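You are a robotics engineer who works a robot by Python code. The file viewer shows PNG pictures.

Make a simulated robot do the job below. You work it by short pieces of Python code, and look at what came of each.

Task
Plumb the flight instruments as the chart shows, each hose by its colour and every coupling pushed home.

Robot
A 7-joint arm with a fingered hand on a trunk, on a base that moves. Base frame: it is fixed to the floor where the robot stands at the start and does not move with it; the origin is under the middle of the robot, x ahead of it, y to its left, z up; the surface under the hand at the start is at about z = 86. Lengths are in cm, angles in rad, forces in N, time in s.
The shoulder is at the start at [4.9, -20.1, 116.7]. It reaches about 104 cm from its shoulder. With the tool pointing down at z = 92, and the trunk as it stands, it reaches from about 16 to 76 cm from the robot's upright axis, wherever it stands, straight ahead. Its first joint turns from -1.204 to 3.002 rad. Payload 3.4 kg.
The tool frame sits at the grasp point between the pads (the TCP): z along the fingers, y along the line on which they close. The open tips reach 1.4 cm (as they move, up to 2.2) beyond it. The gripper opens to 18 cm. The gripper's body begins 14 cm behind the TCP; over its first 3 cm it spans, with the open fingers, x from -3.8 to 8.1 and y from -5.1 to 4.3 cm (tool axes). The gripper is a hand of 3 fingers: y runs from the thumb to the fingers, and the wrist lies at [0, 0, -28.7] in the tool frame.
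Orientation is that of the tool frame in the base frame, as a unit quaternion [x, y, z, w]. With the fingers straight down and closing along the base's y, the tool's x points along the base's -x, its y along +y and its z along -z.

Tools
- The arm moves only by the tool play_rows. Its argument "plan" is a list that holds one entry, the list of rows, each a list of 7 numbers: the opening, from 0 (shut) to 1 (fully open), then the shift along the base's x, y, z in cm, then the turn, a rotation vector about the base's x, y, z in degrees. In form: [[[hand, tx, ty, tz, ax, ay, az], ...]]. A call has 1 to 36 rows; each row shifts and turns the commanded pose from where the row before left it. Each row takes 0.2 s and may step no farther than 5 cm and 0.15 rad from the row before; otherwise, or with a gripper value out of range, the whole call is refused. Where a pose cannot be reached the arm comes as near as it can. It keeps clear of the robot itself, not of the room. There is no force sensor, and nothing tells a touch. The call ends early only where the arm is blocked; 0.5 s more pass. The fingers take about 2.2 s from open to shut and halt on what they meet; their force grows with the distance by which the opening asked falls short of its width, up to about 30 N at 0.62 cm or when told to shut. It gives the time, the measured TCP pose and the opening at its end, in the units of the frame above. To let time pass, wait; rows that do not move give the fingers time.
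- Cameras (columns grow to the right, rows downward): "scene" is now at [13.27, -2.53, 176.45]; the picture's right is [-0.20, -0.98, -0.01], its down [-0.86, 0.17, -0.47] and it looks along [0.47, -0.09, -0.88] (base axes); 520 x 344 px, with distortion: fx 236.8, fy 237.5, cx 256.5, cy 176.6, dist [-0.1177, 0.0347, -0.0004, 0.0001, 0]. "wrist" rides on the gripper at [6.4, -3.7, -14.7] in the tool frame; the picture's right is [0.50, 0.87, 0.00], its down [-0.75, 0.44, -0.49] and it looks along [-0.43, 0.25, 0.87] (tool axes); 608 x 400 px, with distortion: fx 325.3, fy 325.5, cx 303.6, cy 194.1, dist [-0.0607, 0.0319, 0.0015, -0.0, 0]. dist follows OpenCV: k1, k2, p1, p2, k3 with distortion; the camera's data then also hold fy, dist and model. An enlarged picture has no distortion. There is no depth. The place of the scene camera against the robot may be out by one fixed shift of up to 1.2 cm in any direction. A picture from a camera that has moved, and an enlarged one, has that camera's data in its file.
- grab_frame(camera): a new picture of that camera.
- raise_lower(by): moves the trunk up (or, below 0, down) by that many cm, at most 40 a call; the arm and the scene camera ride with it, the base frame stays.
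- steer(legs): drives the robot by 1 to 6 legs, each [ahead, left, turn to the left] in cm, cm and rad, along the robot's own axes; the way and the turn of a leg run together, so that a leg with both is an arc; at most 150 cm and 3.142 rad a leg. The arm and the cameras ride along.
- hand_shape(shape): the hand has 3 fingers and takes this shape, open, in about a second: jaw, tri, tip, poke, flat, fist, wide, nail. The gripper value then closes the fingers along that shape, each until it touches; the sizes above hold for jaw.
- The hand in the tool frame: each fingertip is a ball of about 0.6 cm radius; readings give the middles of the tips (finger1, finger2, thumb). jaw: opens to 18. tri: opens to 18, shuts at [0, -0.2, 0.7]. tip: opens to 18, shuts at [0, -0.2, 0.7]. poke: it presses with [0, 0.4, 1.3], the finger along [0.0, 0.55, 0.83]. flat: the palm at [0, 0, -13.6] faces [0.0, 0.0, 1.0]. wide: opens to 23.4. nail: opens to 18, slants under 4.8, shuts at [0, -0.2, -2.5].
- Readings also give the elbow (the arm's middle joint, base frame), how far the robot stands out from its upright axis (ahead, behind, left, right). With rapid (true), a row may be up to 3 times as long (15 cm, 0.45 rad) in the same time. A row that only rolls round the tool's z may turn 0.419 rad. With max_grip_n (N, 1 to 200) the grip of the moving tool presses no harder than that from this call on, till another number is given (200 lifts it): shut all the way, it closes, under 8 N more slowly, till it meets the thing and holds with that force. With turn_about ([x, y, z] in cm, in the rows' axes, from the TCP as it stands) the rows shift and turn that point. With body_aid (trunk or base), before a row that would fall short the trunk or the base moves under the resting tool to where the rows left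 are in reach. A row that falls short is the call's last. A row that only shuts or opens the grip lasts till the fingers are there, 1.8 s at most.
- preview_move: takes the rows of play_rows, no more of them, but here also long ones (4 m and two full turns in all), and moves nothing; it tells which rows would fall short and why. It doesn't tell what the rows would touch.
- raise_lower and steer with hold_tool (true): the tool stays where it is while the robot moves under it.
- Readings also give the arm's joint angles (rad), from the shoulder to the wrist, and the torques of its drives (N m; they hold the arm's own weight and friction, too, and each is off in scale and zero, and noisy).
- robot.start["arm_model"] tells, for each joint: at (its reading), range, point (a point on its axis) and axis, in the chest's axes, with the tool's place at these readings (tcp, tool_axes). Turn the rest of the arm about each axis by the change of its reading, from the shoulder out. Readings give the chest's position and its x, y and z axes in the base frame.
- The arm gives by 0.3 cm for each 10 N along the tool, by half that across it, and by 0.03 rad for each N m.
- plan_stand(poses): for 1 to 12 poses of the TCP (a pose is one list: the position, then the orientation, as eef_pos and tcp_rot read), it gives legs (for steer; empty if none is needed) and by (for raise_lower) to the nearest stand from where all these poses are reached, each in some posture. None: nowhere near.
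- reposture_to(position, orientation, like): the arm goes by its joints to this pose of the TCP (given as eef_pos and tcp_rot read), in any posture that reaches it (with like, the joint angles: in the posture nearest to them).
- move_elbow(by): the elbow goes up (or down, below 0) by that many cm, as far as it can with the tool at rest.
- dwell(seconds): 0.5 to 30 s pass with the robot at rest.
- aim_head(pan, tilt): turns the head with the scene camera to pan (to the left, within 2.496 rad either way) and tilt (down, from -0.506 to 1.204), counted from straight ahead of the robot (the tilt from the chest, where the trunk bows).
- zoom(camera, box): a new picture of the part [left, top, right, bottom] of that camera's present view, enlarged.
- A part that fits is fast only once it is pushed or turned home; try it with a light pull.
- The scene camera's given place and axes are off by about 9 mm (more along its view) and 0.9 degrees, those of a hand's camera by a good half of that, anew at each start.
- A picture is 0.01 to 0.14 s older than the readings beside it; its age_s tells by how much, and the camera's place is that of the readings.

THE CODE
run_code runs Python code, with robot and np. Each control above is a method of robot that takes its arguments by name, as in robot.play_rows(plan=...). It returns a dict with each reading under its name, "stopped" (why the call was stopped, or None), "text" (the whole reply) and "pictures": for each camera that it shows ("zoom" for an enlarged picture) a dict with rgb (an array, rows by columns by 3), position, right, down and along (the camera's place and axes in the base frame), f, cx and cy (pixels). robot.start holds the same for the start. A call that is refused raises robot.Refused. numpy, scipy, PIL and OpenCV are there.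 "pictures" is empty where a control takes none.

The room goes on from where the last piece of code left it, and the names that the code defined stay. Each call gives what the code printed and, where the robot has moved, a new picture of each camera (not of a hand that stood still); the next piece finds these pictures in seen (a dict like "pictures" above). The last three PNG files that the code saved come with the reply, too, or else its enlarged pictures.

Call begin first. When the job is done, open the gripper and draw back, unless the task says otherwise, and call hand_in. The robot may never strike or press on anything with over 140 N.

Request:
begin()

```text
The code runs in /workdir/runs/start0.
t: 0.0
eef_pos: [30.53, -42.7, 117.92]
tcp_rot: [0.001, 1.0, 0.001, -0.001]
grip_width: 17.98
shape: jaw
fingertips: [[8.29, 4.81, 0.73], [-8.26, 4.82, 0.73], [-0.03, -9.59, 0.74]]
joint angles: [0.571, 2.002, 0.035, 1.857, -1.019, 1.941, 1.862]
joint torques: [3.75, 14.43, 8.88, -3.29, 0.65, 0.08, 0.14]
elbow: [0.19, -55.02, 132.62]
trunk travel left (down, up): [-27.5, 26.7]
robot x, y, heading: [0.09, -0.07, -0.001]
stands out: [39.8, 25.6, 23.7, 63.6]
chest position: [3.04, -0.63, 116.86]
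chest axes: [[0.9953, 0.0006, -0.0972], [0.0, 1.0, 0.0059], [0.0973, -0.0058, 0.9952]]
head pan, tilt: [-0.197, 1.075]
at 0 s; pictures: scene, wrist
```

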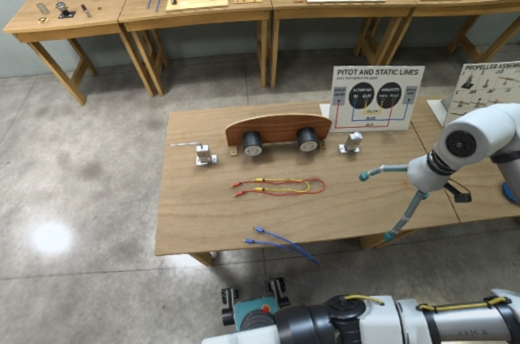

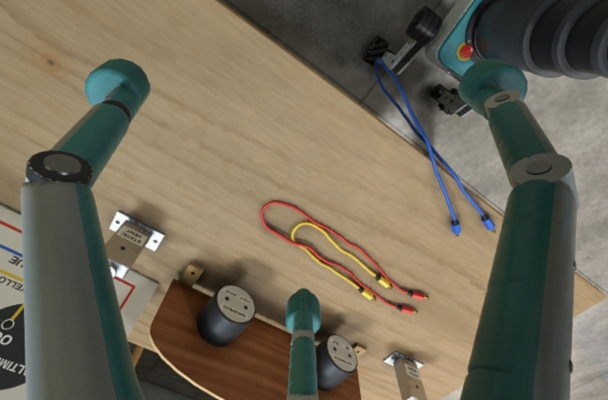

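```python
from PIL import Image
import cv2, json
def save(p, name, scale=1):
    im = Image.fromarray(np.asarray(p['rgb']).astype(np.uint8))
    if scale!=1: im = im.resize((int(im.width*scale), int(im.height*scale)), Image.LANCZOS)
    im.save(name)
print(robot.start.keys())
print(robot.start['arm_model'])
r = robot.zoom(camera='scene', box=[320,55,435,140]); save(r['pictures']['zoom'],'a.png')
print(r['text'])
print({k:(v if k!='rgb' else v.shape) for k,v in r['pictures']['zoom'].items()})
r = robot.zoom(camera='scene', box=[215,105,345,175]); save(r['pictures']['zoom'],'b.png')
r = robot.zoom(camera='scene', box=[160,120,370,270]); save(r['pictures']['zoom'],'c.png')
```

```text
dict_keys(['stopped', 'text', 't', 'eef_pos', 'tcp_rot', 'grip_width', 'shape', 'fingertips', 'joint angles', 'joint torques', 'elbow', 'trunk travel left (down, up)', 'robot x, y, heading', 'stands out', 'chest position', 'chest axes', 'head pan, tilt', 'pictures', 'arm_model'])
{'at': [0.57072, 2.00137, 0.03403, 1.85703, -1.0191, 1.94028, 1.86262], 'range': [[-1.15192, 2.96706], [-0.40143, 2.56563], [-2.56563, 2.56563], [0.03491, 2.51327], [-2.86234, 2.86234], [-2.00713, 2.00713], [-3.00197, 3.00197]], 'point': [[1.81, -11.92, 0.12], [1.81, -19.41, 0.16], [-0.81, -29.88, 4.27], [-4.27, -54.24, 15.69], [5.49, -53.92, 22.34], [24.22, -40.99, 32.8], [24.76, -41.05, 27.33]], 'axis': [[-0.0006, -1.0, 0.0058], [-0.8407, -0.0027, -0.5415], [-0.2266, -0.9065, 0.3563], [-0.5202, 0.4218, 0.7426], [0.8539, 0.2724, 0.4435], [-0.2856, 0.9576, -0.0383], [0.0974, -0.0107, -0.9952]], 'slides': [False, False, False, False, False, False, False], 'tcp': [27.02, -41.3, 4.22], 'tool_axes': [[-0.9952, -0.0002, -0.0974], [0.0008, 0.9999, -0.0107], [0.0974, -0.0107, -0.9952]]}
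3.65 times; it has an f, cx and cy of its own
{'position': array([ 13.27,  -2.53, 176.45]), 'right': array([-0.1951, -0.9808, -0.0055]), 'down': array([-0.8632,  0.1744, -0.4738]), 'along': array([ 0.4657, -0.0877, -0.8806]), 'f': 863.3, 'cx': -211.4, 'cy': 481.0, 'age_s': 0.045, 'rgb': (347, 520, 3)}
at 0 s; pictures: a.png, b.png, c.png
```

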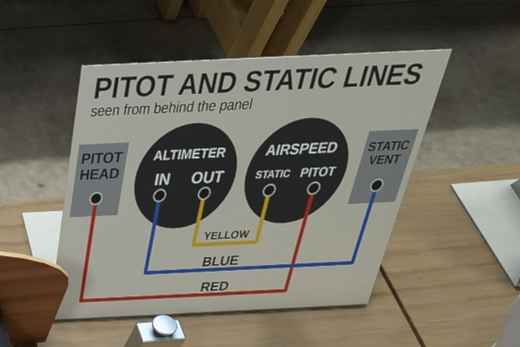

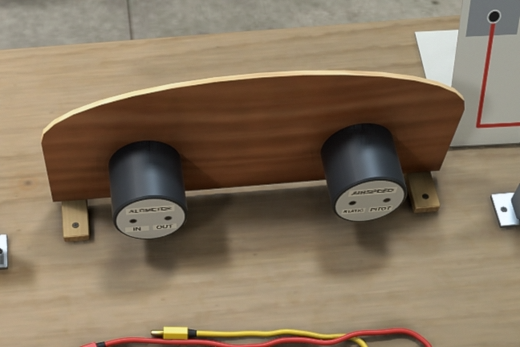

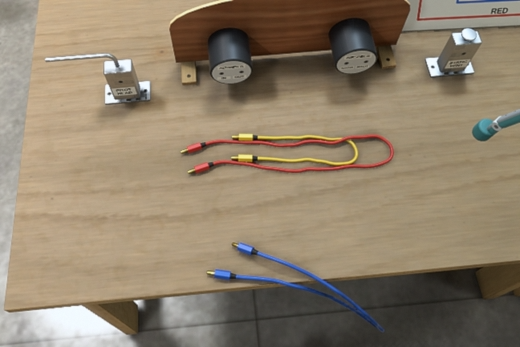

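```python
def Z(cam, box, name=None, scale=1):
    r = robot.zoom(camera=cam, box=box); p = r['pictures']['zoom']
    if name: save(p,name,scale)
    return p
z1=Z('scene',[165,130,245,185],'a.png',2)
z2=Z('scene',[295,120,375,175],'b.png',2)
z3=Z('scene',[225,165,305,220],'c.png',2)
```

```text
at 0 s; pictures: a.png, b.png, c.png
```

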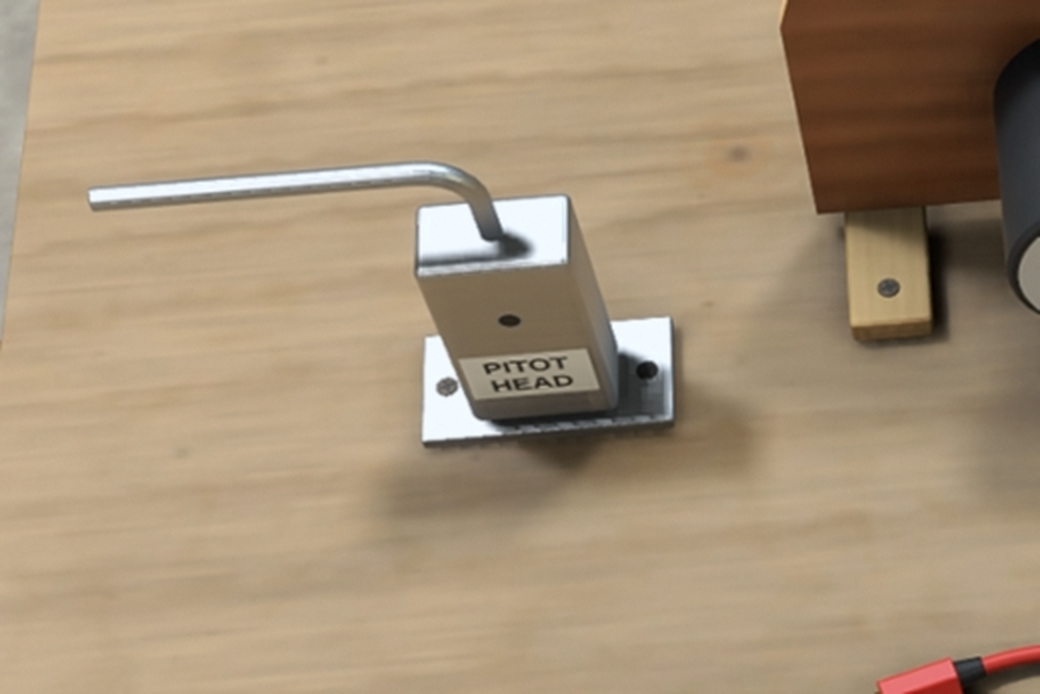

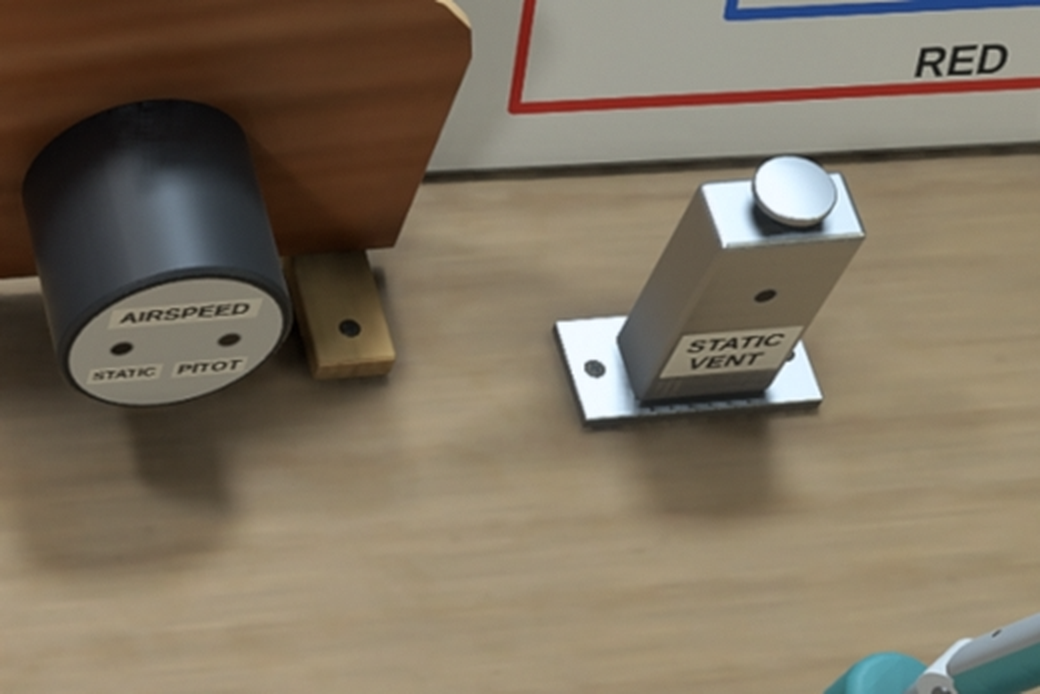

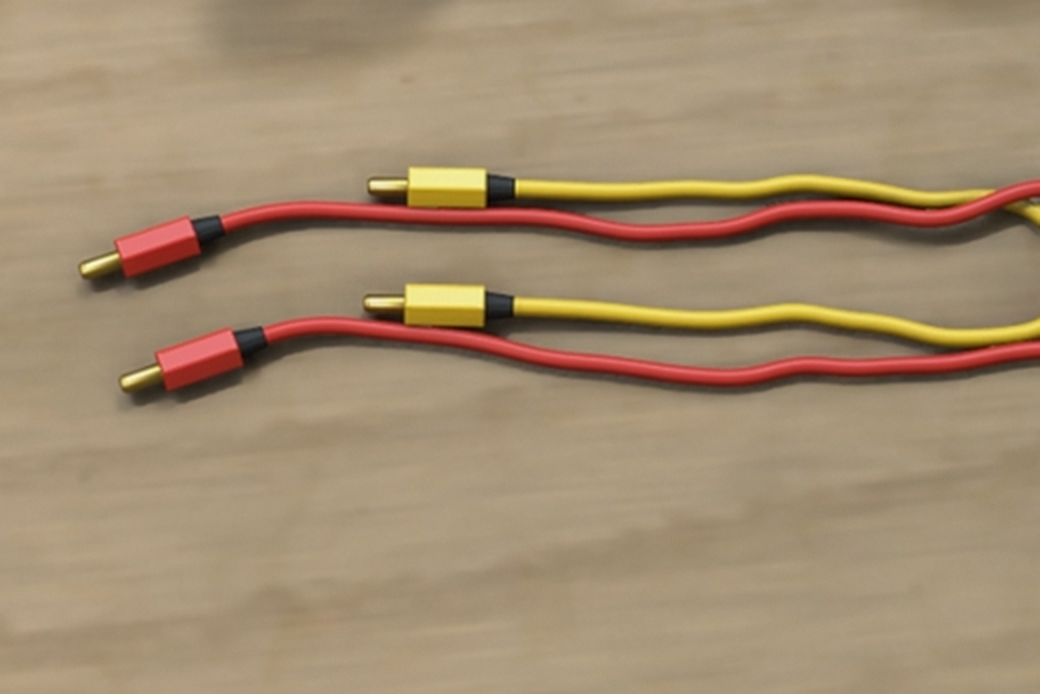

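```python
from scipy.spatial.transform import Rotation as Rot
np.set_printoptions(precision=2, suppress=True, linewidth=150)
print({k:(v if k!='rgb' else v.shape) for k,v in robot.start['pictures']['scene'].items()})
print({k:(v if k!='rgb' else v.shape) for k,v in robot.start['pictures']['wrist'].items()})
def camR(p): return np.array([p['right'],p['down'],p['along']],float).T
def ray(p,u,v):
    fx=p['f']; fy=p.get('fy',fx)
    if p.get('dist') is not None:
        K=np.array([[fx,0,p['cx']],[0,fy,p['cy']],[0,0,1.]])
        x,y=cv2.undistortPoints(np.array([[[u,v]]],float),K,np.array(p['dist'],float))[0,0]
    else:
        x,y=(u-p['cx'])/fx,(v-p['cy'])/fy
    d=camR(p)@np.array([x,y,1.]); return np.array(p['position'],float), d/np.linalg.norm(d)
def onz(p,u,v,z):
    o,d=ray(p,u,v); return o+d*(z-o[2])/d[2]
def proj(p,X):
    c=camR(p).T@(np.array(X,float)-np.array(p['position']))
    fx=p['f']; fy=p.get('fy',fx)
    if p.get('dist') is not None:
        K=np.array([[fx,0,p['cx']],[0,fy,p['cy']],[0,0,1.]])
        return cv2.projectPoints(c.reshape(1,1,3),np.zeros(3),np.zeros(3),K,np.array(p['dist'],float))[0][0,0]
    return np.array([fx*c[0]/c[2]+p['cx'],fy*c[1]/c[2]+p['cy']])
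def tri(rays):
    A=np.zeros((3,3)); b=np.zeros(3)
    for o,d in rays:
        M=np.eye(3)-np.outer(d,d); A+=M; b+=M@o
    X=np.linalg.solve(A,b)
    return X,[float(np.linalg.norm((np.eye(3)-np.outer(d,d))@(X-o))) for o,d in rays]
for n,(p,u,v,z) in dict(ph_baseL=(z1,423,444,86.3),ph_baseR=(z1,673,424,86.3),ph_blkL=(z1,477,418,86.3),ph_blkR=(z1,615,408,86.3),sv_L=(z2,585,422,86.3),sv_R=(z2,821,402,86.3),sv_blkL=(z2,640,402,86.3),sv_blkR=(z2,765,393,86.3),
   y1tip=(z3,368,186,86.7),y1a=(z3,410,186,86.7),y1b=(z3,486,187,86.7),y1c=(z3,515,187,86.7),y2tip=(z3,364,303,86.7),y2b=(z3,484,305,86.7),r1tip=(z3,80,270,86.7),r1b=(z3,195,235,86.7),r2tip=(z3,120,384,86.7),r2b=(z3,236,348,86.7)).items():
    print(n,onz(p,u/2,v/2,z))
s=robot.start['pictures']['scene']
for n,(u,v) in dict(tFL=(156,254),tBL=(169,112),tFR=(460,222),b1=(256,228),b2=(246,241),panL=(227,146),panR=(328,138),chartL=(329,132),chartR=(408,130),redloop=(325,186)).items():
    print(n,onz(s,u,v,86))
```

```text
{'position': array([ 13.27,  -2.53, 176.45]), 'right': array([-0.2 , -0.98, -0.01]), 'down': array([-0.86,  0.17, -0.47]), 'along': array([ 0.47, -0.09, -0.88]), 'f': 236.8, 'cx': 256.5, 'cy': 176.6, 'fy': 237.5, 'dist': array([-0.12,  0.03, -0.  ,  0.  ,  0.  ]), 'model': 'radial', 'age_s': 0.045, 'rgb': (344, 520, 3)}
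{'position': array([ 24.27, -46.44, 132.7 ]), 'right': array([-0.5 ,  0.87,  0.  ]), 'down': array([0.75, 0.44, 0.49]), 'along': array([ 0.42,  0.25, -0.87]), 'f': 325.3, 'cx': 303.6, 'cy': 194.1, 'fy': 325.5, 'dist': array([-0.06,  0.03,  0.  , -0.  ,  0.  ]), 'model': 'radial', 'age_s': 0.041, 'rgb': (400, 608, 3)}
ph_baseL [72.   13.65 86.3 ]
ph_baseR [71.05  4.75 86.3 ]
ph_blkL [72.71 11.65 86.3 ]
ph_blkR [72.15  6.72 86.3 ]
sv_L [ 65.28 -52.37  86.3 ]
sv_R [ 64.38 -61.34  86.3 ]
sv_blkL [ 65.72 -54.71  86.3 ]
sv_blkR [ 65.18 -59.45  86.3 ]
y1tip [59.48 -9.7  86.7 ]
y1a [ 59.2 -11.1  86.7]
y1b [ 58.65 -13.63  86.7 ]
y1c [ 58.45 -14.6   86.7 ]
y2tip [55.19 -8.74 86.7 ]
y2b [ 54.33 -12.65  86.7 ]
r1tip [58.27  0.37 86.7 ]
r1b [58.81 -3.62 86.7 ]
r2tip [53.89 -0.32 86.7 ]
r2b [54.41 -4.28 86.7 ]
tFL [35.95 32.47 86.  ]
tBL [107.79  25.96  86.  ]
tFR [ 22.86 -91.31  86.  ]
b1 [38.85 -6.91 86.  ]
b2 [34.6  -2.18 86.  ]
panL [79.75 -1.16 86.  ]
panR [ 74.92 -49.38  86.  ]
chartL [ 78.31 -51.15  86.  ]
chartR [ 72.19 -92.66  86.  ]
redloop [ 50.82 -39.39  86.  ]
at 0 s; pictures: none, as the robot has not moved
```

```python
import time
def rows(rs, **kw):
    return robot.play_rows(plan=[[list(map(float,r)) for r in rs]], **kw)
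for sh in ['jaw','tip','nail']:
    r=robot.hand_shape(shape=sh)
    print(sh, r['grip_width'], r['fingertips'])
    for g in [0.5,0.25,0.17,0.12,0.07,0.0]:
        r=rows([[g,0,0,0,0,0,0]])
        print('  ',g,r['grip_width'], r['fingertips'], r['t'])
        if g==0.07:
            save(robot.grab_frame(camera='wrist')['pictures']['wrist'],f'{sh}.png')
print(r['text'])
```

```text
jaw 17.98 [[8.29, 4.81, 0.73], [-8.26, 4.82, 0.73], [-0.03, -9.59, 0.74]]
   0.5 8.98 [[4.44, 2.61, 0.75], [-4.47, 2.6, 0.75], [0.04, -5.13, 0.64]] 3.6
   0.25 4.06 [[1.85, 1.05, 0.5], [-1.84, 1.05, 0.48], [-0.02, -2.3, 0.66]] 4.8
   0.17 2.85 [[1.73, 1.0, 0.72], [-1.72, 0.99, 0.69], [-0.02, -2.08, 0.74]] 5.8
   0.12 2.16 [[1.46, 0.84, 0.7], [-1.5, 0.85, 0.71], [-0.04, -1.77, 0.72]] 6.9
   0.07 1.19 [[1.05, 0.6, 0.66], [-0.97, 0.63, 0.73], [-0.03, -1.3, 0.69]] 7.8
   0.0 0.0 [[0.37, 0.43, 0.63], [-0.39, 0.39, 0.72], [-0.02, -0.08, 0.55]] 9.0
tip 17.74 [[7.65, 4.41, 1.0], [-7.64, 4.46, 1.09], [-0.02, -9.22, 0.9]]
   0.5 8.94 [[4.38, 2.52, 0.71], [-4.42, 2.52, 0.72], [0.03, -5.13, 0.77]] 12.0
   0.25 4.64 [[2.42, 1.35, 0.7], [-2.44, 1.34, 0.72], [-0.01, -2.93, 0.66]] 13.5
   0.17 3.11 [[1.84, 1.17, 0.68], [-1.74, 1.12, 0.69], [-0.01, -2.23, 0.66]] 14.7
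   0.12 1.95 [[0.82, 0.46, 0.47], [-0.79, 0.48, 0.42], [-0.01, -1.2, 0.45]] 15.6
   0.07 1.18 [[1.04, 0.64, 0.84], [-1.14, 0.57, 0.83], [-0.04, -1.36, 0.63]] 16.6
   0.0 0.0 [[0.44, 0.29, 0.75], [-0.33, 0.28, 0.81], [-0.05, -0.36, 0.63]] 17.7
nail 17.58 [[7.72, 4.53, 0.95], [-7.77, 4.41, 0.88], [-0.06, -8.91, 0.85]]
   0.5 8.92 [[4.3, 2.57, 0.8], [-4.41, 2.54, 0.65], [0.01, -5.06, 0.89]] 20.7
   0.25 4.53 [[2.41, 1.48, -2.48], [-2.51, 1.49, -2.4], [-0.03, -2.88, -2.57]] 22.7
   0.17 3.08 [[1.9, 1.11, -2.43], [-1.83, 1.08, -2.45], [0.06, -2.15, -2.47]] 23.8
   0.12 2.03 [[1.44, 0.82, -2.53], [-1.37, 0.75, -2.61], [0.0, -1.58, -2.41]] 24.9
   0.07 1.23 [[1.03, 0.6, -2.59], [-0.98, 0.62, -2.44], [0.01, -1.23, -2.44]] 25.8
   0.0 0.0 [[0.36, 0.26, -2.53], [-0.38, 0.27, -2.64], [-0.05, -0.32, -2.66]] 27.0
t: 27.0
eef_pos: [30.48, -42.53, 117.91]
tcp_rot: [0.001, 1.0, 0.001, -0.001]
grip_width: 0.0
shape: nail
fingertips: [[0.36, 0.26, -2.53], [-0.38, 0.27, -2.64], [-0.05, -0.32, -2.66]]
joint angles: [0.569, 2.005, 0.037, 1.859, -1.014, 1.941, 1.866]
joint torques: [3.48, 14.5, 8.88, -3.21, 0.66, 0.07, 0.16]
elbow: [0.33, -55.02, 132.45]
joints allow a turn about the tool's z of: [1.571, -4.887]
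trunk travel left (down, up): [-27.5, 26.7]
robot x, y, heading: [0.09, -0.07, -0.001]
stands out: [37.8, 25.6, 23.7, 63.6]
chest position: [3.04, -0.64, 116.86]
chest axes: [[0.9953, 0.0006, -0.0973], [0.0, 1.0, 0.0059], [0.0973, -0.0058, 0.9952]]
head pan, tilt: [-0.197, 1.075]
at 27 s; pictures: scene, wrist, jaw.png, tip.png, nail.png
```

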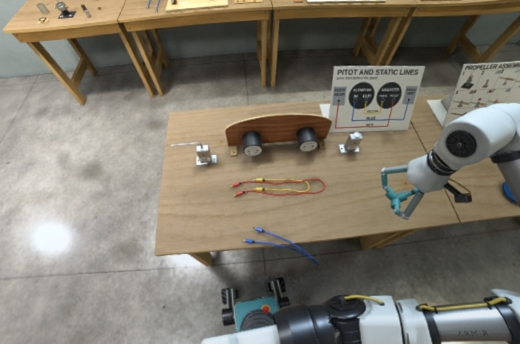

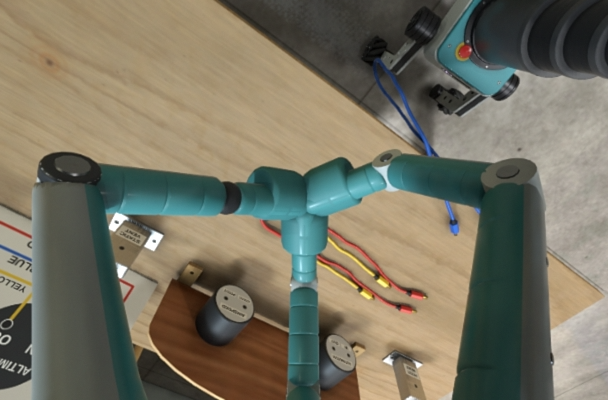

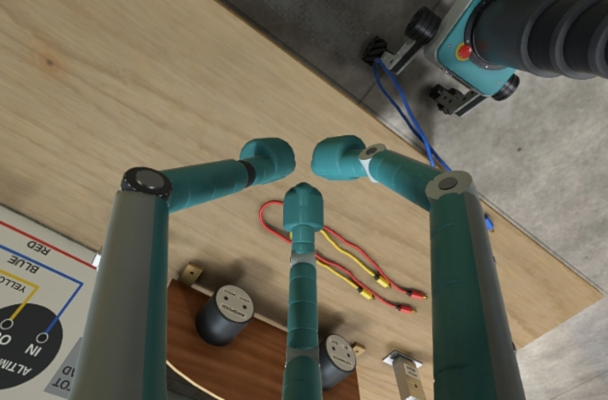

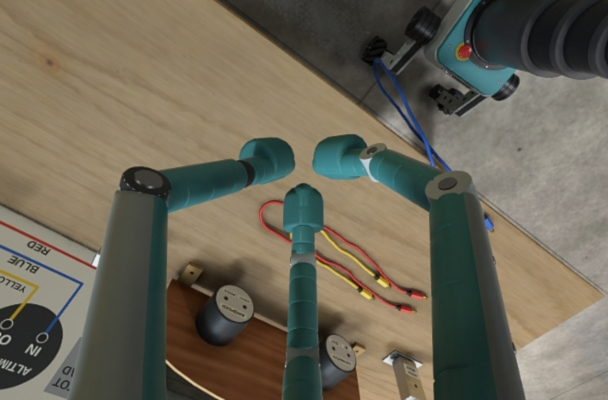

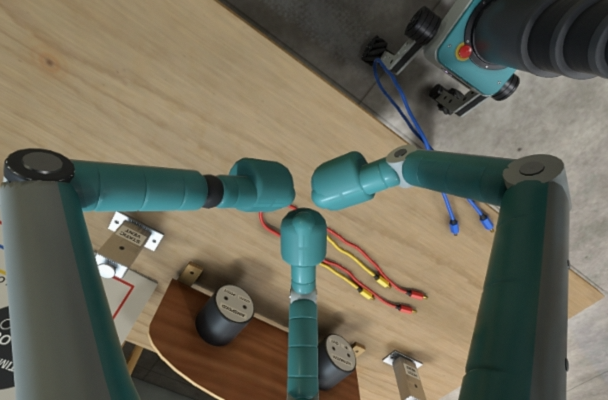

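```python
r=rows([[0.07,0,0,0,0,0,0]])
Z('scene',[370,150,460,225],'a.png',2)
r=robot.hand_shape(shape='jaw')
r=rows([[0.07,0,0,0,0,0,0]]); r=rows([[0.07,0,0,0,0,0,0]])
print(r['fingertips'])
Z('scene',[370,150,460,225],'b.png',2)
Z('wrist',[200,100,410,300],'c.png',1.5)
```

```text
[[0.98, 0.61, 0.75], [-1.15, 0.57, 0.7], [0.0, -1.25, 0.77]]
at 32 s; pictures: scene, wrist, a.png, b.png, c.png
```

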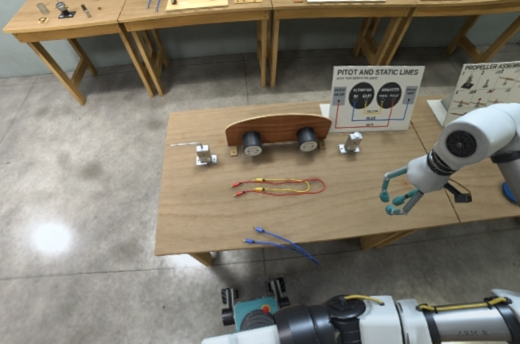

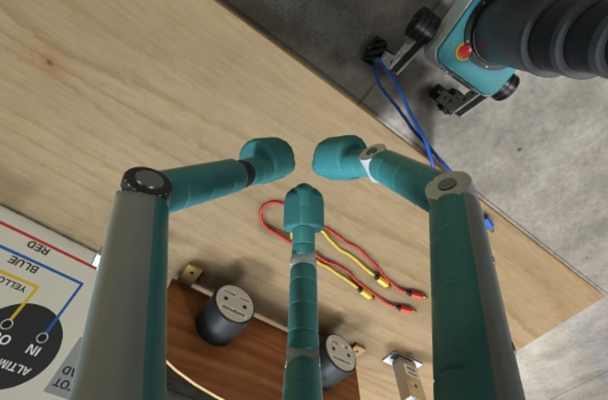

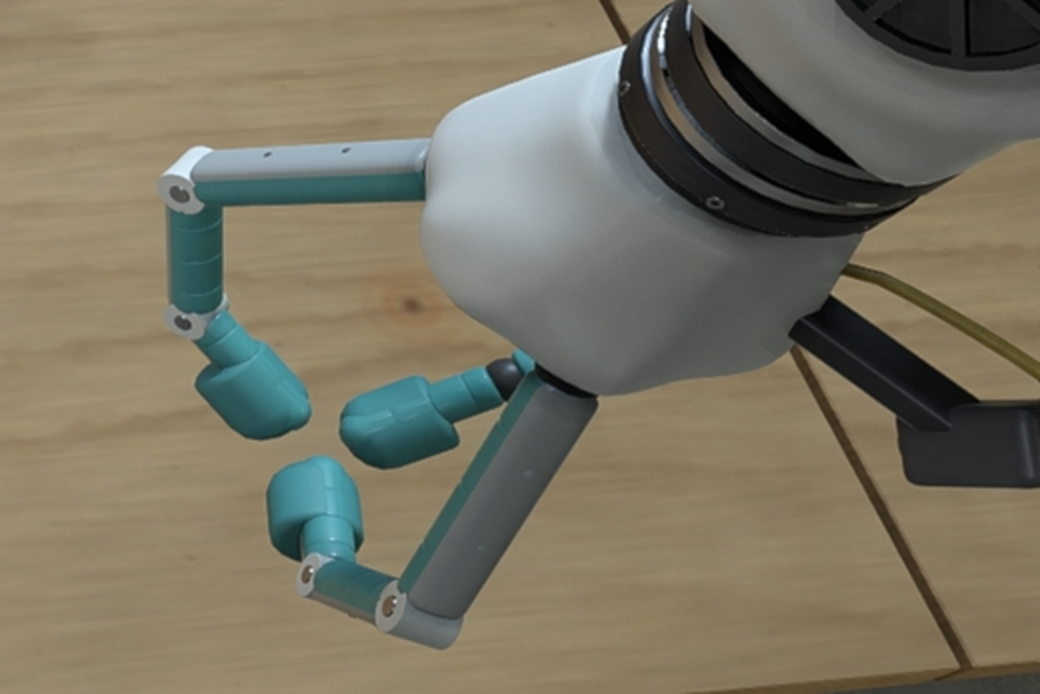

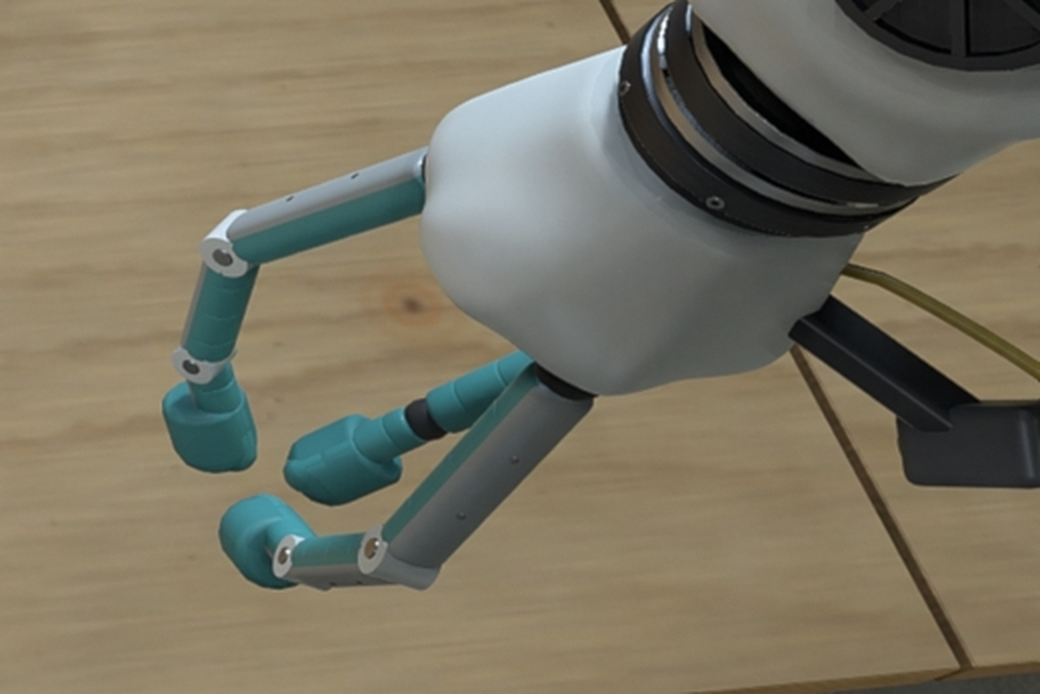

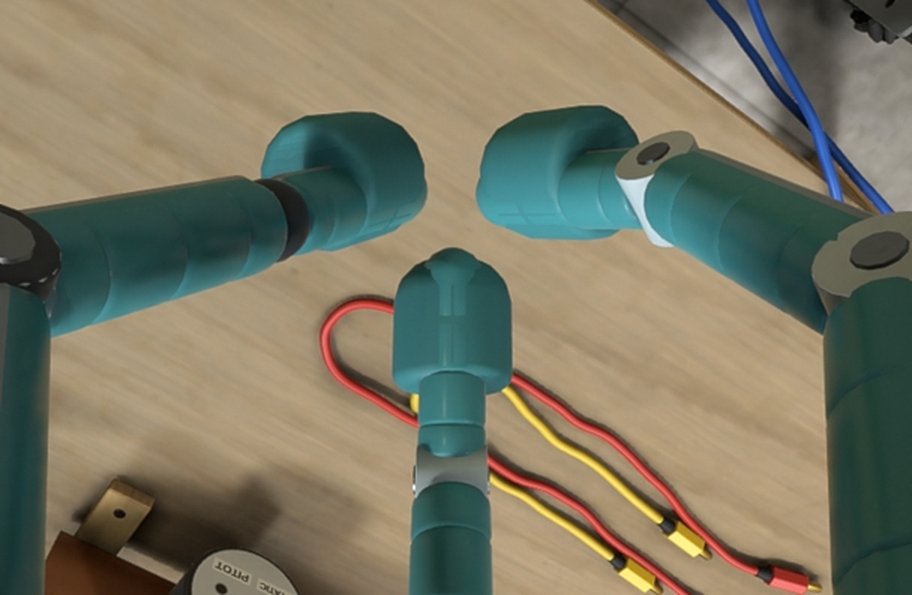

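```python
class S: pass
st=S(); st.g=0.07; st.last=r; st.log=[]
def pose(r=None):
    r=r or st.last
    return np.array(r['eef_pos'],float), Rot.from_quat(r['tcp_rot'])
R0=Rot.from_quat([0,1,0,0])
def ori(heading_deg, lean_deg=0, roll_deg=0):
    # heading: direction of tool -x ; lean>0: fingers point forward (wrist back); roll about heading axis
    return Rot.from_euler('z',heading_deg,degrees=True)*Rot.from_euler('x',roll_deg,degrees=True)*Rot.from_euler('y',-lean_deg,degrees=True)*R0
def mkrows(dp, drv, g, step=4.0, rstep=0.12, nmin=1):
    n=max(nmin,int(np.ceil(np.linalg.norm(dp)/step)),int(np.ceil(np.linalg.norm(drv)/rstep)))
    return [[g,*(np.array(dp)/n),*np.degrees(np.array(drv)/n)] for _ in range(n)]
def run(rs,**kw):
    for i in range(0,len(rs),36):
        r=rows(rs[i:i+36],**kw); st.last=r
        if r['stopped']: print('STOPPED',r['stopped'], r['text']); break
    return r
def rel(dp=(0,0,0),drv=(0,0,0),g=None,step=4.0,rstep=0.12,**kw):
    if g is not None: st.g=g
    return run(mkrows(np.array(dp,float),np.array(drv,float),st.g,step,rstep),**kw)
def goto(p,R=None,g=None,step=4.0,rstep=0.12,fix=0,**kw):
    p0,Rc=pose()
    if R is None: R=Rc
    r=rel(np.array(p,float)-p0,(R*Rc.inv()).as_rotvec(),g,step,rstep,**kw)
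    for _ in range(fix):
        if r['stopped']: break
        p0,Rc=pose(); r=rel(np.array(p,float)-p0,(R*Rc.inv()).as_rotvec(),None,step,rstep)
    return r
def prev(p,R):
    p0,Rc=pose()
    rs=mkrows(np.array(p,float)-p0,(R*Rc.inv()).as_rotvec(),st.g)
    return robot.preview_move(plan=[[list(map(float,x)) for x in rs]])['text']
def grip(g,**kw):
    st.g=g; r=rows([[g,0,0,0,0,0,0]],**kw); st.last=r; return r
def show(r=None):
    r=r or st.last; p,R=pose(r)
    e=(R*R0.inv()).as_euler('ZXY',degrees=True)
    print('t',r['t'],'p',p,'head/roll/lean',np.array([e[0],e[1],-e[2]]),'w',r['grip_width'],'tips',r['fingertips'],'q',r['joint angles'])
print(ori(0,30).as_matrix())
print(prev([48,-10,105],ori(0)))
for P in [[69,9,94],[66,-10,94],[63,-40,94],[62,-57,94]]:
    print(P, prev(P,ori(-6)))
```

```text
[[-0.87  0.    0.5 ]
 [ 0.    1.    0.  ]
 [-0.5   0.   -0.87]]
every row is in reach
fingertips at the last pose, as now bent (base frame): [[46.9, -9.4, 104.4], [49.0, -9.4, 104.4], [47.9, -11.3, 104.3]]
[69, 9, 94] would fall short: row 13, 14, 15, 16, 17, 18 (row 13: joint 1, 2 at its end (1 is at the shoulder); short by 3.9 cm and 0.0 rad; another posture of the arm reaches the last pose; with body_aid the robot looks for a place from which the rows are in reach)
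fingertips at the last pose, as now bent (base frame): [[68.0, 9.6, 93.3], [70.1, 9.4, 93.3], [68.8, 7.7, 93.2]]
[66, -10, 94] would fall short: row 13, 14 (row 13: joint 1, 2 at its end (1 is at the shoulder); short by 1.4 cm and 0.0 rad; another posture of the arm reaches the last pose; with body_aid the robot looks for a place from which the rows are in reach)
fingertips at the last pose, as now bent (base frame): [[65.1, -9.4, 93.3], [67.1, -9.6, 93.3], [65.9, -11.3, 93.2]]
[63, -40, 94] every row is in reach
fingertips at the last pose, as now bent (base frame): [[62.1, -39.3, 93.4], [64.1, -39.5, 93.4], [62.9, -41.3, 93.3]]
[62, -57, 94] every row is in reach
fingertips at the last pose, as now bent (base frame): [[61.1, -56.4, 93.4], [63.2, -56.6, 93.4], [61.9, -58.3, 93.3]]
at 32 s; pictures: scene, wrist
```

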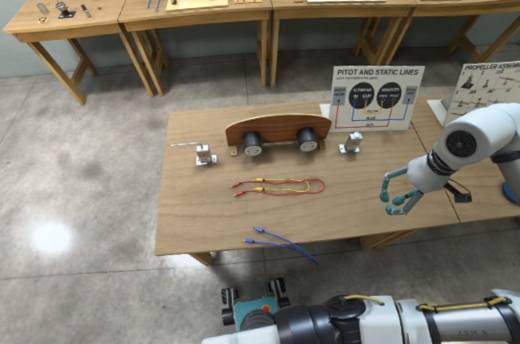

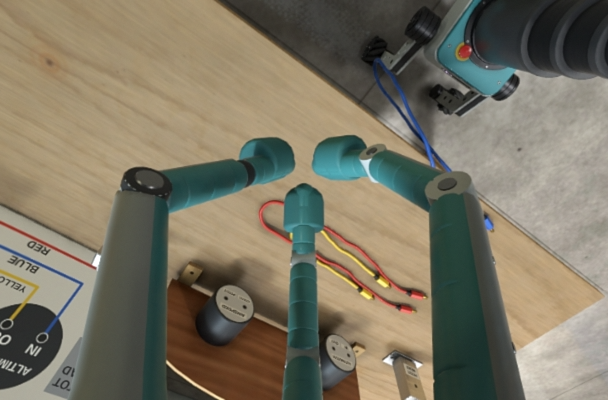

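```python
grip(0.8)
r=goto([47,-12,104],ori(0)); show()
```

```text
t 36.4 p [ 46.8  -11.83 104.08] head/roll/lean [-0.11  0.11 -0.11] w 14.23 tips [[6.84, 3.91, 0.68], [-6.77, 3.87, 0.67], [0.05, -7.89, 0.73]] q [-0.611, 2.508, 0.859, 1.848, -0.949, 1.323, 2.456]
at 36 s; pictures: scene, wrist
```

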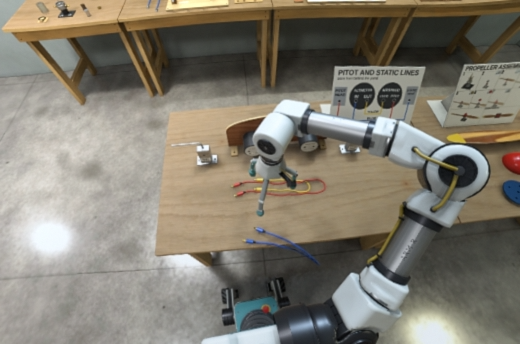

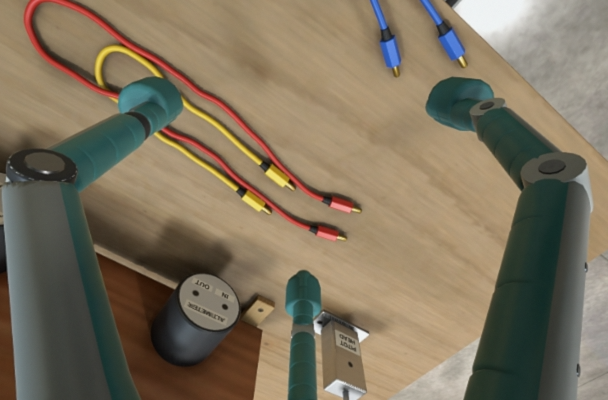

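```python
pics={}
def ZZ(key,cam,box,name=None,scale=1):
    r = robot.zoom(camera=cam, box=[int(round(b)) for b in box]); p = dict(r['pictures']['zoom'])
    p['tcp']=pose(); p['cam']=cam
    pics[key]=p
    if name: save(p,name,scale)
    return p
p=ZZ('w1a','wrist',[230,150,380,250],'a.png',1.5)
print({k:(v if k!='rgb' else v.shape) for k,v in p.items()})
p=ZZ('w1b','wrist',[160,255,280,335],'b.png',1.5)
p=ZZ('w1c','wrist',[285,305,420,395],'c.png',1.5)
```

```text
{'position': array([ 40.5 , -15.54, 118.69]), 'right': array([-0.5 ,  0.87,  0.  ]), 'down': array([0.76, 0.44, 0.49]), 'along': array([ 0.42,  0.25, -0.87]), 'f': 1285.3, 'cx': 298.3, 'cy': 175.0, 'age_s': 0.042, 'rgb': (397, 608, 3), 'tcp': (array([ 46.8 , -11.83, 104.08]), Rotation.from_matrix(array([[-1.,  0., -0.],
                            [ 0.,  1.,  0.],
                            [ 0.,  0., -1.]]))), 'cam': 'wrist'}
at 36 s; pictures: a.png, b.png, c.png
```

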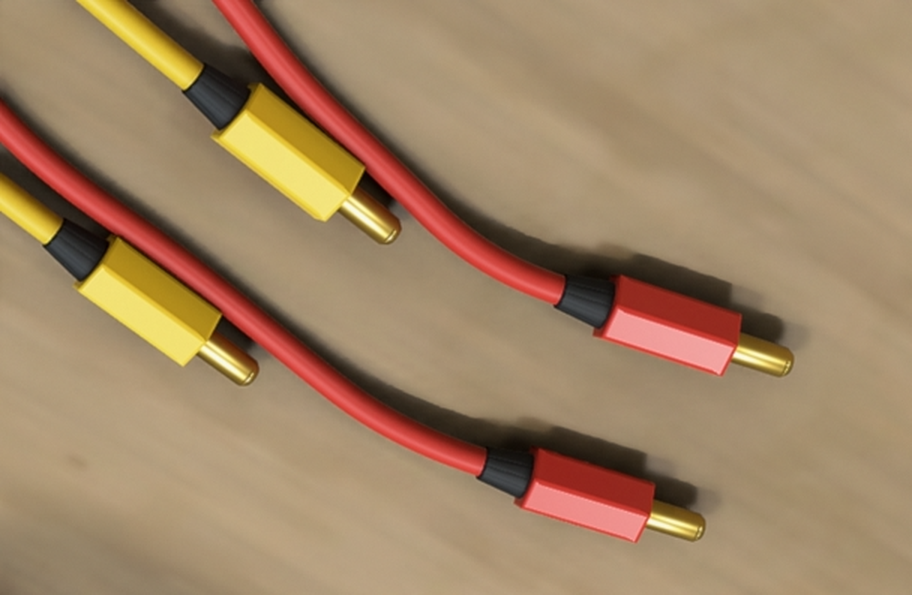

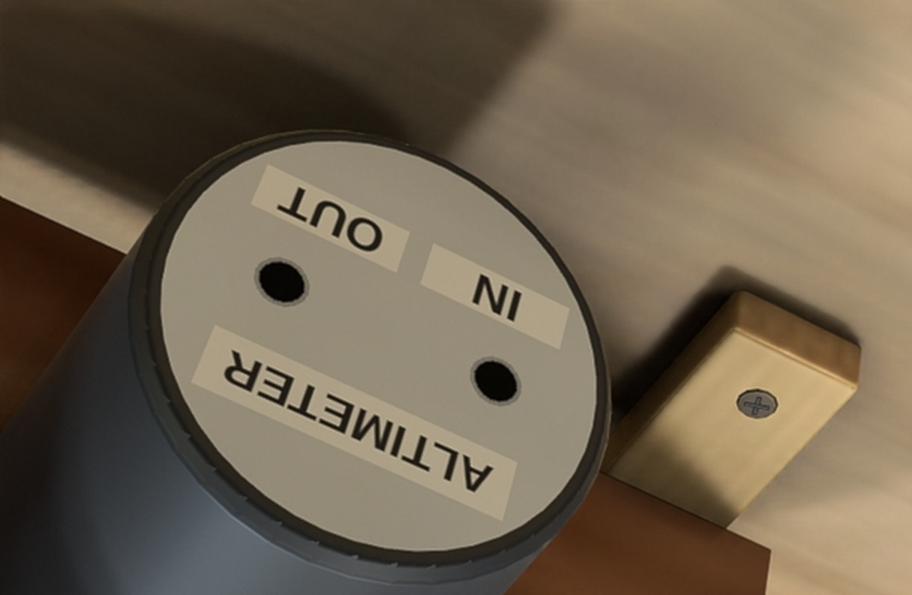

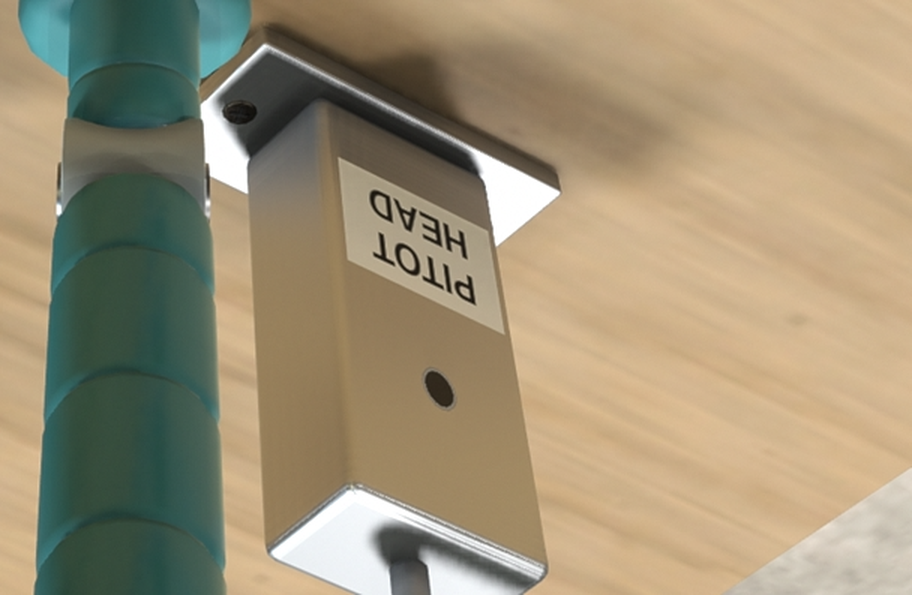

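```python
w=pics['w1b']; wc=pics['w1c']; w0=robot.start['pictures']['wrist']
s=robot.start['pictures']['scene']
print(tri([ray(wc,439/1.5,388/1.5),ray(z1,509/2,320/2)]))
print('altIN',tri([ray(w,496/1.5,381/1.5),ray(s,248.3,151.5)]))
print('altOUT',tri([ray(w,282/1.5,281/1.5),ray(s,256.3,151)]))
print('airS',tri([ray(z2,121/2,348/2),ray(w0,244.5,306)]))
print('airP',tri([ray(z2,229/2,339/2),ray(w0,227,298.5)]))
print(onz(z2,765/2,296/2,94.5))
```

```text
(array([71.49,  9.18, 93.53]), [0.12815674683676048, 0.12815674683678063])
altIN (array([68.51, -9.38, 94.7 ]), [0.3301390003066435, 0.3301390003066258])
altOUT (array([ 68.37, -12.76,  94.41]), [0.2639319273336115, 0.26393192733360726])
airS (array([ 66.64, -33.31,  94.49]), [0.009604571924519465, 0.009604571924507845])
airP (array([ 65.8 , -36.77,  95.15]), [0.026361556240464296, 0.02636155624049394])
[ 64.29 -55.87  94.5 ]
at 36 s; pictures: none, as the robot has not moved
```

```python
H={'ph':np.array([71.49,9.18,93.53]),'aIN':np.array([68.5,-9.38,94.6]),'aOUT':np.array([68.2,-12.8,94.5]),'sS':np.array([66.3,-33.3,94.6]),'sP':np.array([65.9,-36.8,94.8]),'sv':np.array([64.8,-56.3,93.6])}
obs=[]
def camnow(cam='wrist'):
    p=dict(robot.grab_frame(camera=cam)['pictures'][cam]); p['tcp']=pose(); p['cam']=cam; return p
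def boxat(p,X,zm=6):
    u,v=proj(p,X); h,w=p['rgb'].shape[:2]; bw,bh=w/zm,h/zm
    if not(3<u<w-3 and 3<v<h-3): return None
    l=min(max(u-bw/2,0),w-bw); t=min(max(v-bh/2,0),h-bh)
    return [l,t,l+bw,t+bh]
def findhole(p,X,rad=1.4):
    u,v=proj(p,X); dist=np.linalg.norm(X-p['position']); ppc=p['f']/dist
    g=cv2.GaussianBlur(p['rgb'].astype(np.float32).mean(2),(0,0),0.8)
    best=None
    for th in [25,35,45,55,65,75,90]:
        m=(g<th).astype(np.uint8)
        cs,_=cv2.findContours(m,cv2.RETR_EXTERNAL,cv2.CHAIN_APPROX_NONE)
        cs2,_=cv2.findContours(m,cv2.RETR_LIST,cv2.CHAIN_APPROX_NONE)
        for c in cs2:
            if len(c)<12: continue
            (cx,cy),(a,b),an=cv2.fitEllipse(c); A=cv2.contourArea(c)
            if not np.isfinite(a*b) or a<=0: continue
            if not(0.5*ppc<max(a,b)<1.05*ppc) or min(a,b)<0.2*ppc: continue
            if abs(A/(np.pi*a*b/4)-1)>0.05: continue
            if np.hypot(cx-u,cy-v)>rad*ppc: continue
            if not(0<=cy<g.shape[0]-1 and 0<=cx<g.shape[1]-1) or g[int(cy),int(cx)]>th: continue
            # refine at mid level
            mk=np.zeros(g.shape,np.uint8); cv2.ellipse(mk,((cx,cy),(a*0.7,b*0.7),an),1,-1); lo=np.median(g[mk>0])
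            mk=np.zeros(g.shape,np.uint8); cv2.ellipse(mk,((cx,cy),(a*1.2+2,b*1.2+2),an),1,1); hi=np.median(g[mk>0])
            sc=abs(th-(lo+hi)/2)
            if best is None or sc<best[0]: best=(sc,cx,cy,a,b,an,ppc)
    return best
def survey(tag,keys=None,cam='wrist'):
    p0=camnow(cam); tiles=[]
    for k in (keys or H):
        if (H[k]-p0['position'])@p0['along']<5: continue
        b=boxat(p0,H[k])
        if b is None: continue
        p=ZZ(f'{tag}_{k}',cam,b); f=findhole(p,H[k]); im=p['rgb'].copy()
        if f:
            obs.append(dict(tag=tag,k=k,p=p,uv=(f[1],f[2]),ell=f[3:6],cam=cam))
            cv2.ellipse(im,((f[1],f[2]),(f[3],f[4]),f[5]),(0,255,0),1)
        print(tag,k,None if not f else (np.round(np.array(f[1:3])-proj(p,H[k]),1),round(f[3]/f[6],3),round(f[4]/f[6],3)))
        tiles.append(cv2.resize(im,(304,200)))
    return tiles
def sheet(tiles,name,n=4):
    while len(tiles)%n: tiles=tiles+[np.zeros_like(tiles[0])]
    Image.fromarray(np.vstack([np.hstack(tiles[i:i+n]) for i in range(0,len(tiles),n)])).save(name)
T=survey('v1')
for i,(P,o) in enumerate([([52,-12,101],ori(-20,25)),([52,-22,101],ori(-10,40)),([50,-35,102],ori(-30,30))]):
    t=prev(P,o); print(t.split('\n')[0])
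    if t.startswith('every'):
        goto(P,o); show(); T+=survey(f'v{i+2}')
sheet(T,'a.png')
```

```text
v1 ph (array([ 4.2, -3.4]), np.float64(0.463), np.float64(0.877))
v1 aIN (array([15.4, -2.8]), np.float64(0.555), np.float64(0.72))
v1 aOUT (array([14.9, -0.4]), np.float64(0.583), np.float64(0.741))
would fall short: row 5 (row 5: joint 2, 7 at its end (1 is at the shoulder); short by 1.2 cm and 0.122 rad; another posture of the arm reaches the last pose; with body_aid the robot looks for a place from which the rows are in reach)
every row is in reach
t 38.8 p [ 52.14 -21.97 101.1 ] head/roll/lean [-9.77 -0.33 40.28] w 14.23 tips [[6.84, 3.91, 0.68], [-6.77, 3.87, 0.67], [0.05, -7.89, 0.73]] q [-0.916, 2.084, 1.274, 2.332, -1.944, 1.438, 3.028]
v3 ph None
v3 aIN (array([-21.8, -23.5]), np.float64(0.574), np.float64(0.709))
v3 aOUT (array([-24. , -20.6]), np.float64(0.575), np.float64(0.685))
v3 sS None
v3 sP None
every row is in reach
t 40.3 p [ 49.66 -35.34 101.92] head/roll/lean [-30.21   0.08  29.64] w 14.23 tips [[6.84, 3.91, 0.68], [-6.77, 3.87, 0.67], [0.05, -7.89, 0.73]] q [-0.904, 1.848, 1.3, 2.166, -1.798, 1.62, 2.918]
v4 aIN None
v4 aOUT None
v4 sS (array([38.3,  5.5]), np.float64(0.575), np.float64(0.692))
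v4 sP (array([44.9, -1.1]), np.float64(0.569), np.float64(0.667))
v4 sv None
at 40 s; pictures: scene, wrist, a.png
```

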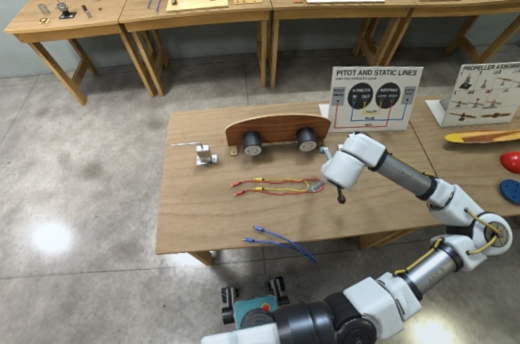

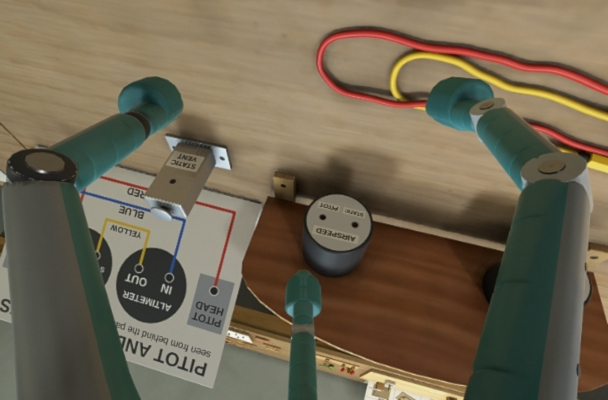

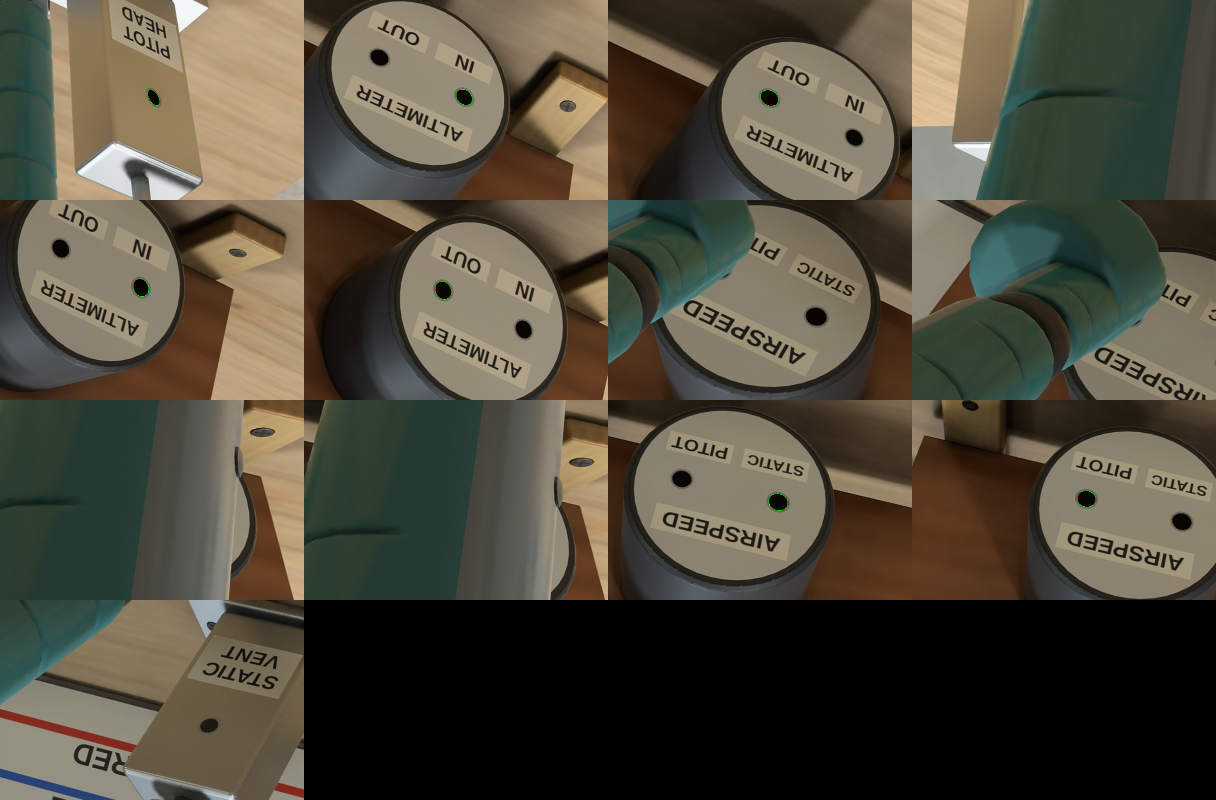

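```python
H['sS']=np.array([66.0,-32.5,94.5]); H['sP']=np.array([65.5,-36.0,94.5]); H['sv']=np.array([64.5,-55.3,93.5])
obs=[o for o in obs if o['tag']!='v4']
T=survey('v4')
for i,(P,o) in enumerate([([52,-50,100],ori(-20,15)),([50,-52,103],ori(15,25,10)),([52,-44,102],ori(10,0,-10)),([52,-30,104],ori(30,20)),([52,-26,104],ori(-25,0))]):
    t=prev(P,o); print(t.split('\n')[0])
    if t.startswith('every'):
        goto(P,o); show(); T+=survey(f'v{i+5}')
sheet(T,'a.png',5)
```

```text
v4 aIN None
v4 aOUT None
v4 sS (array([-9.9, 10.8]), np.float64(0.571), np.float64(0.683))
v4 sP (array([-2.9, 16.7]), np.float64(0.552), np.float64(0.661))
v4 sv None
every row is in reach
t 41.8 p [ 52.04 -49.9   99.96] head/roll/lean [-19.98   0.08  15.04] w 14.23 tips [[6.84, 3.91, 0.68], [-6.77, 3.87, 0.67], [0.05, -7.89, 0.73]] q [-0.84, 1.696, 1.183, 1.686, -1.616, 1.581, 2.136]
v5 sS None
v5 sP None
v5 sv (array([14.9, 61.9]), np.float64(0.528), np.float64(0.694))
every row is in reach
t 43.5 p [ 50.24 -52.01 103.21] head/roll/lean [15.02 10.01 25.4 ] w 14.23 tips [[6.84, 3.91, 0.68], [-6.77, 3.87, 0.67], [0.05, -7.89, 0.73]] q [-0.764, 1.506, 1.187, 1.543, -1.33, 1.522, 1.295]
v6 ph (array([-15.9,   5.8]), np.float64(0.213), np.float64(0.778))
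v6 aIN None
v6 aOUT (array([-5. , 13.4]), np.float64(0.291), np.float64(0.761))
v6 sS None
v6 sP (array([17.1, 47.6]), np.float64(0.369), np.float64(0.651))
v6 sv (array([-16.9,  59.3]), np.float64(0.564), np.float64(0.789))
every row is in reach
t 45.0 p [ 51.87 -43.91 101.9 ] head/roll/lean [  9.92 -10.13  -0.07] w 14.23 tips [[6.84, 3.91, 0.68], [-6.77, 3.87, 0.67], [0.05, -7.89, 0.73]] q [-0.763, 1.969, 1.028, 1.606, -1.489, 1.721, 1.751]
v7 sS None
v7 sP None
v7 sv None
every row is in reach
t 46.6 p [ 52.12 -29.83 104.  ] head/roll/lean [29.96 -0.16 19.74] w 14.23 tips [[6.84, 3.91, 0.68], [-6.77, 3.87, 0.67], [0.05, -7.89, 0.73]] q [-0.759, 1.861, 1.126, 1.888, -1.339, 1.4, 1.63]
v8 ph (array([-11.6,   1.9]), np.float64(0.261), np.float64(0.802))
v8 aIN (array([-46.9, -28.2]), np.float64(0.346), np.float64(0.698))
v8 aOUT (array([-51.4, -28.8]), np.float64(0.362), np.float64(0.688))
v8 sS (array([-34.5,  24.3]), np.float64(0.525), np.float64(0.712))
v8 sP None
every row is in reach
t 49.0 p [ 52.14 -26.03 104.19] head/roll/lean [-25.07   0.11  -0.02] w 14.23 tips [[6.84, 3.91, 0.68], [-6.77, 3.87, 0.67], [0.05, -7.89, 0.73]] q [-0.787, 2.206, 1.037, 1.674, -1.185, 1.58, 2.641]
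v9 ph None
v9 aIN (array([-59.4,  21.3]), np.float64(0.442), np.float64(0.851))
v9 aOUT (array([-59.9,  24. ]), np.float64(0.446), np.float64(0.796))
v9 sS (array([26.5, 47.9]), np.float64(0.469), np.float64(0.705))
v9 sP (array([34.9, 56.2]), np.float64(0.475), np.float64(0.757))
at 49 s; pictures: scene, wrist, a.png
```

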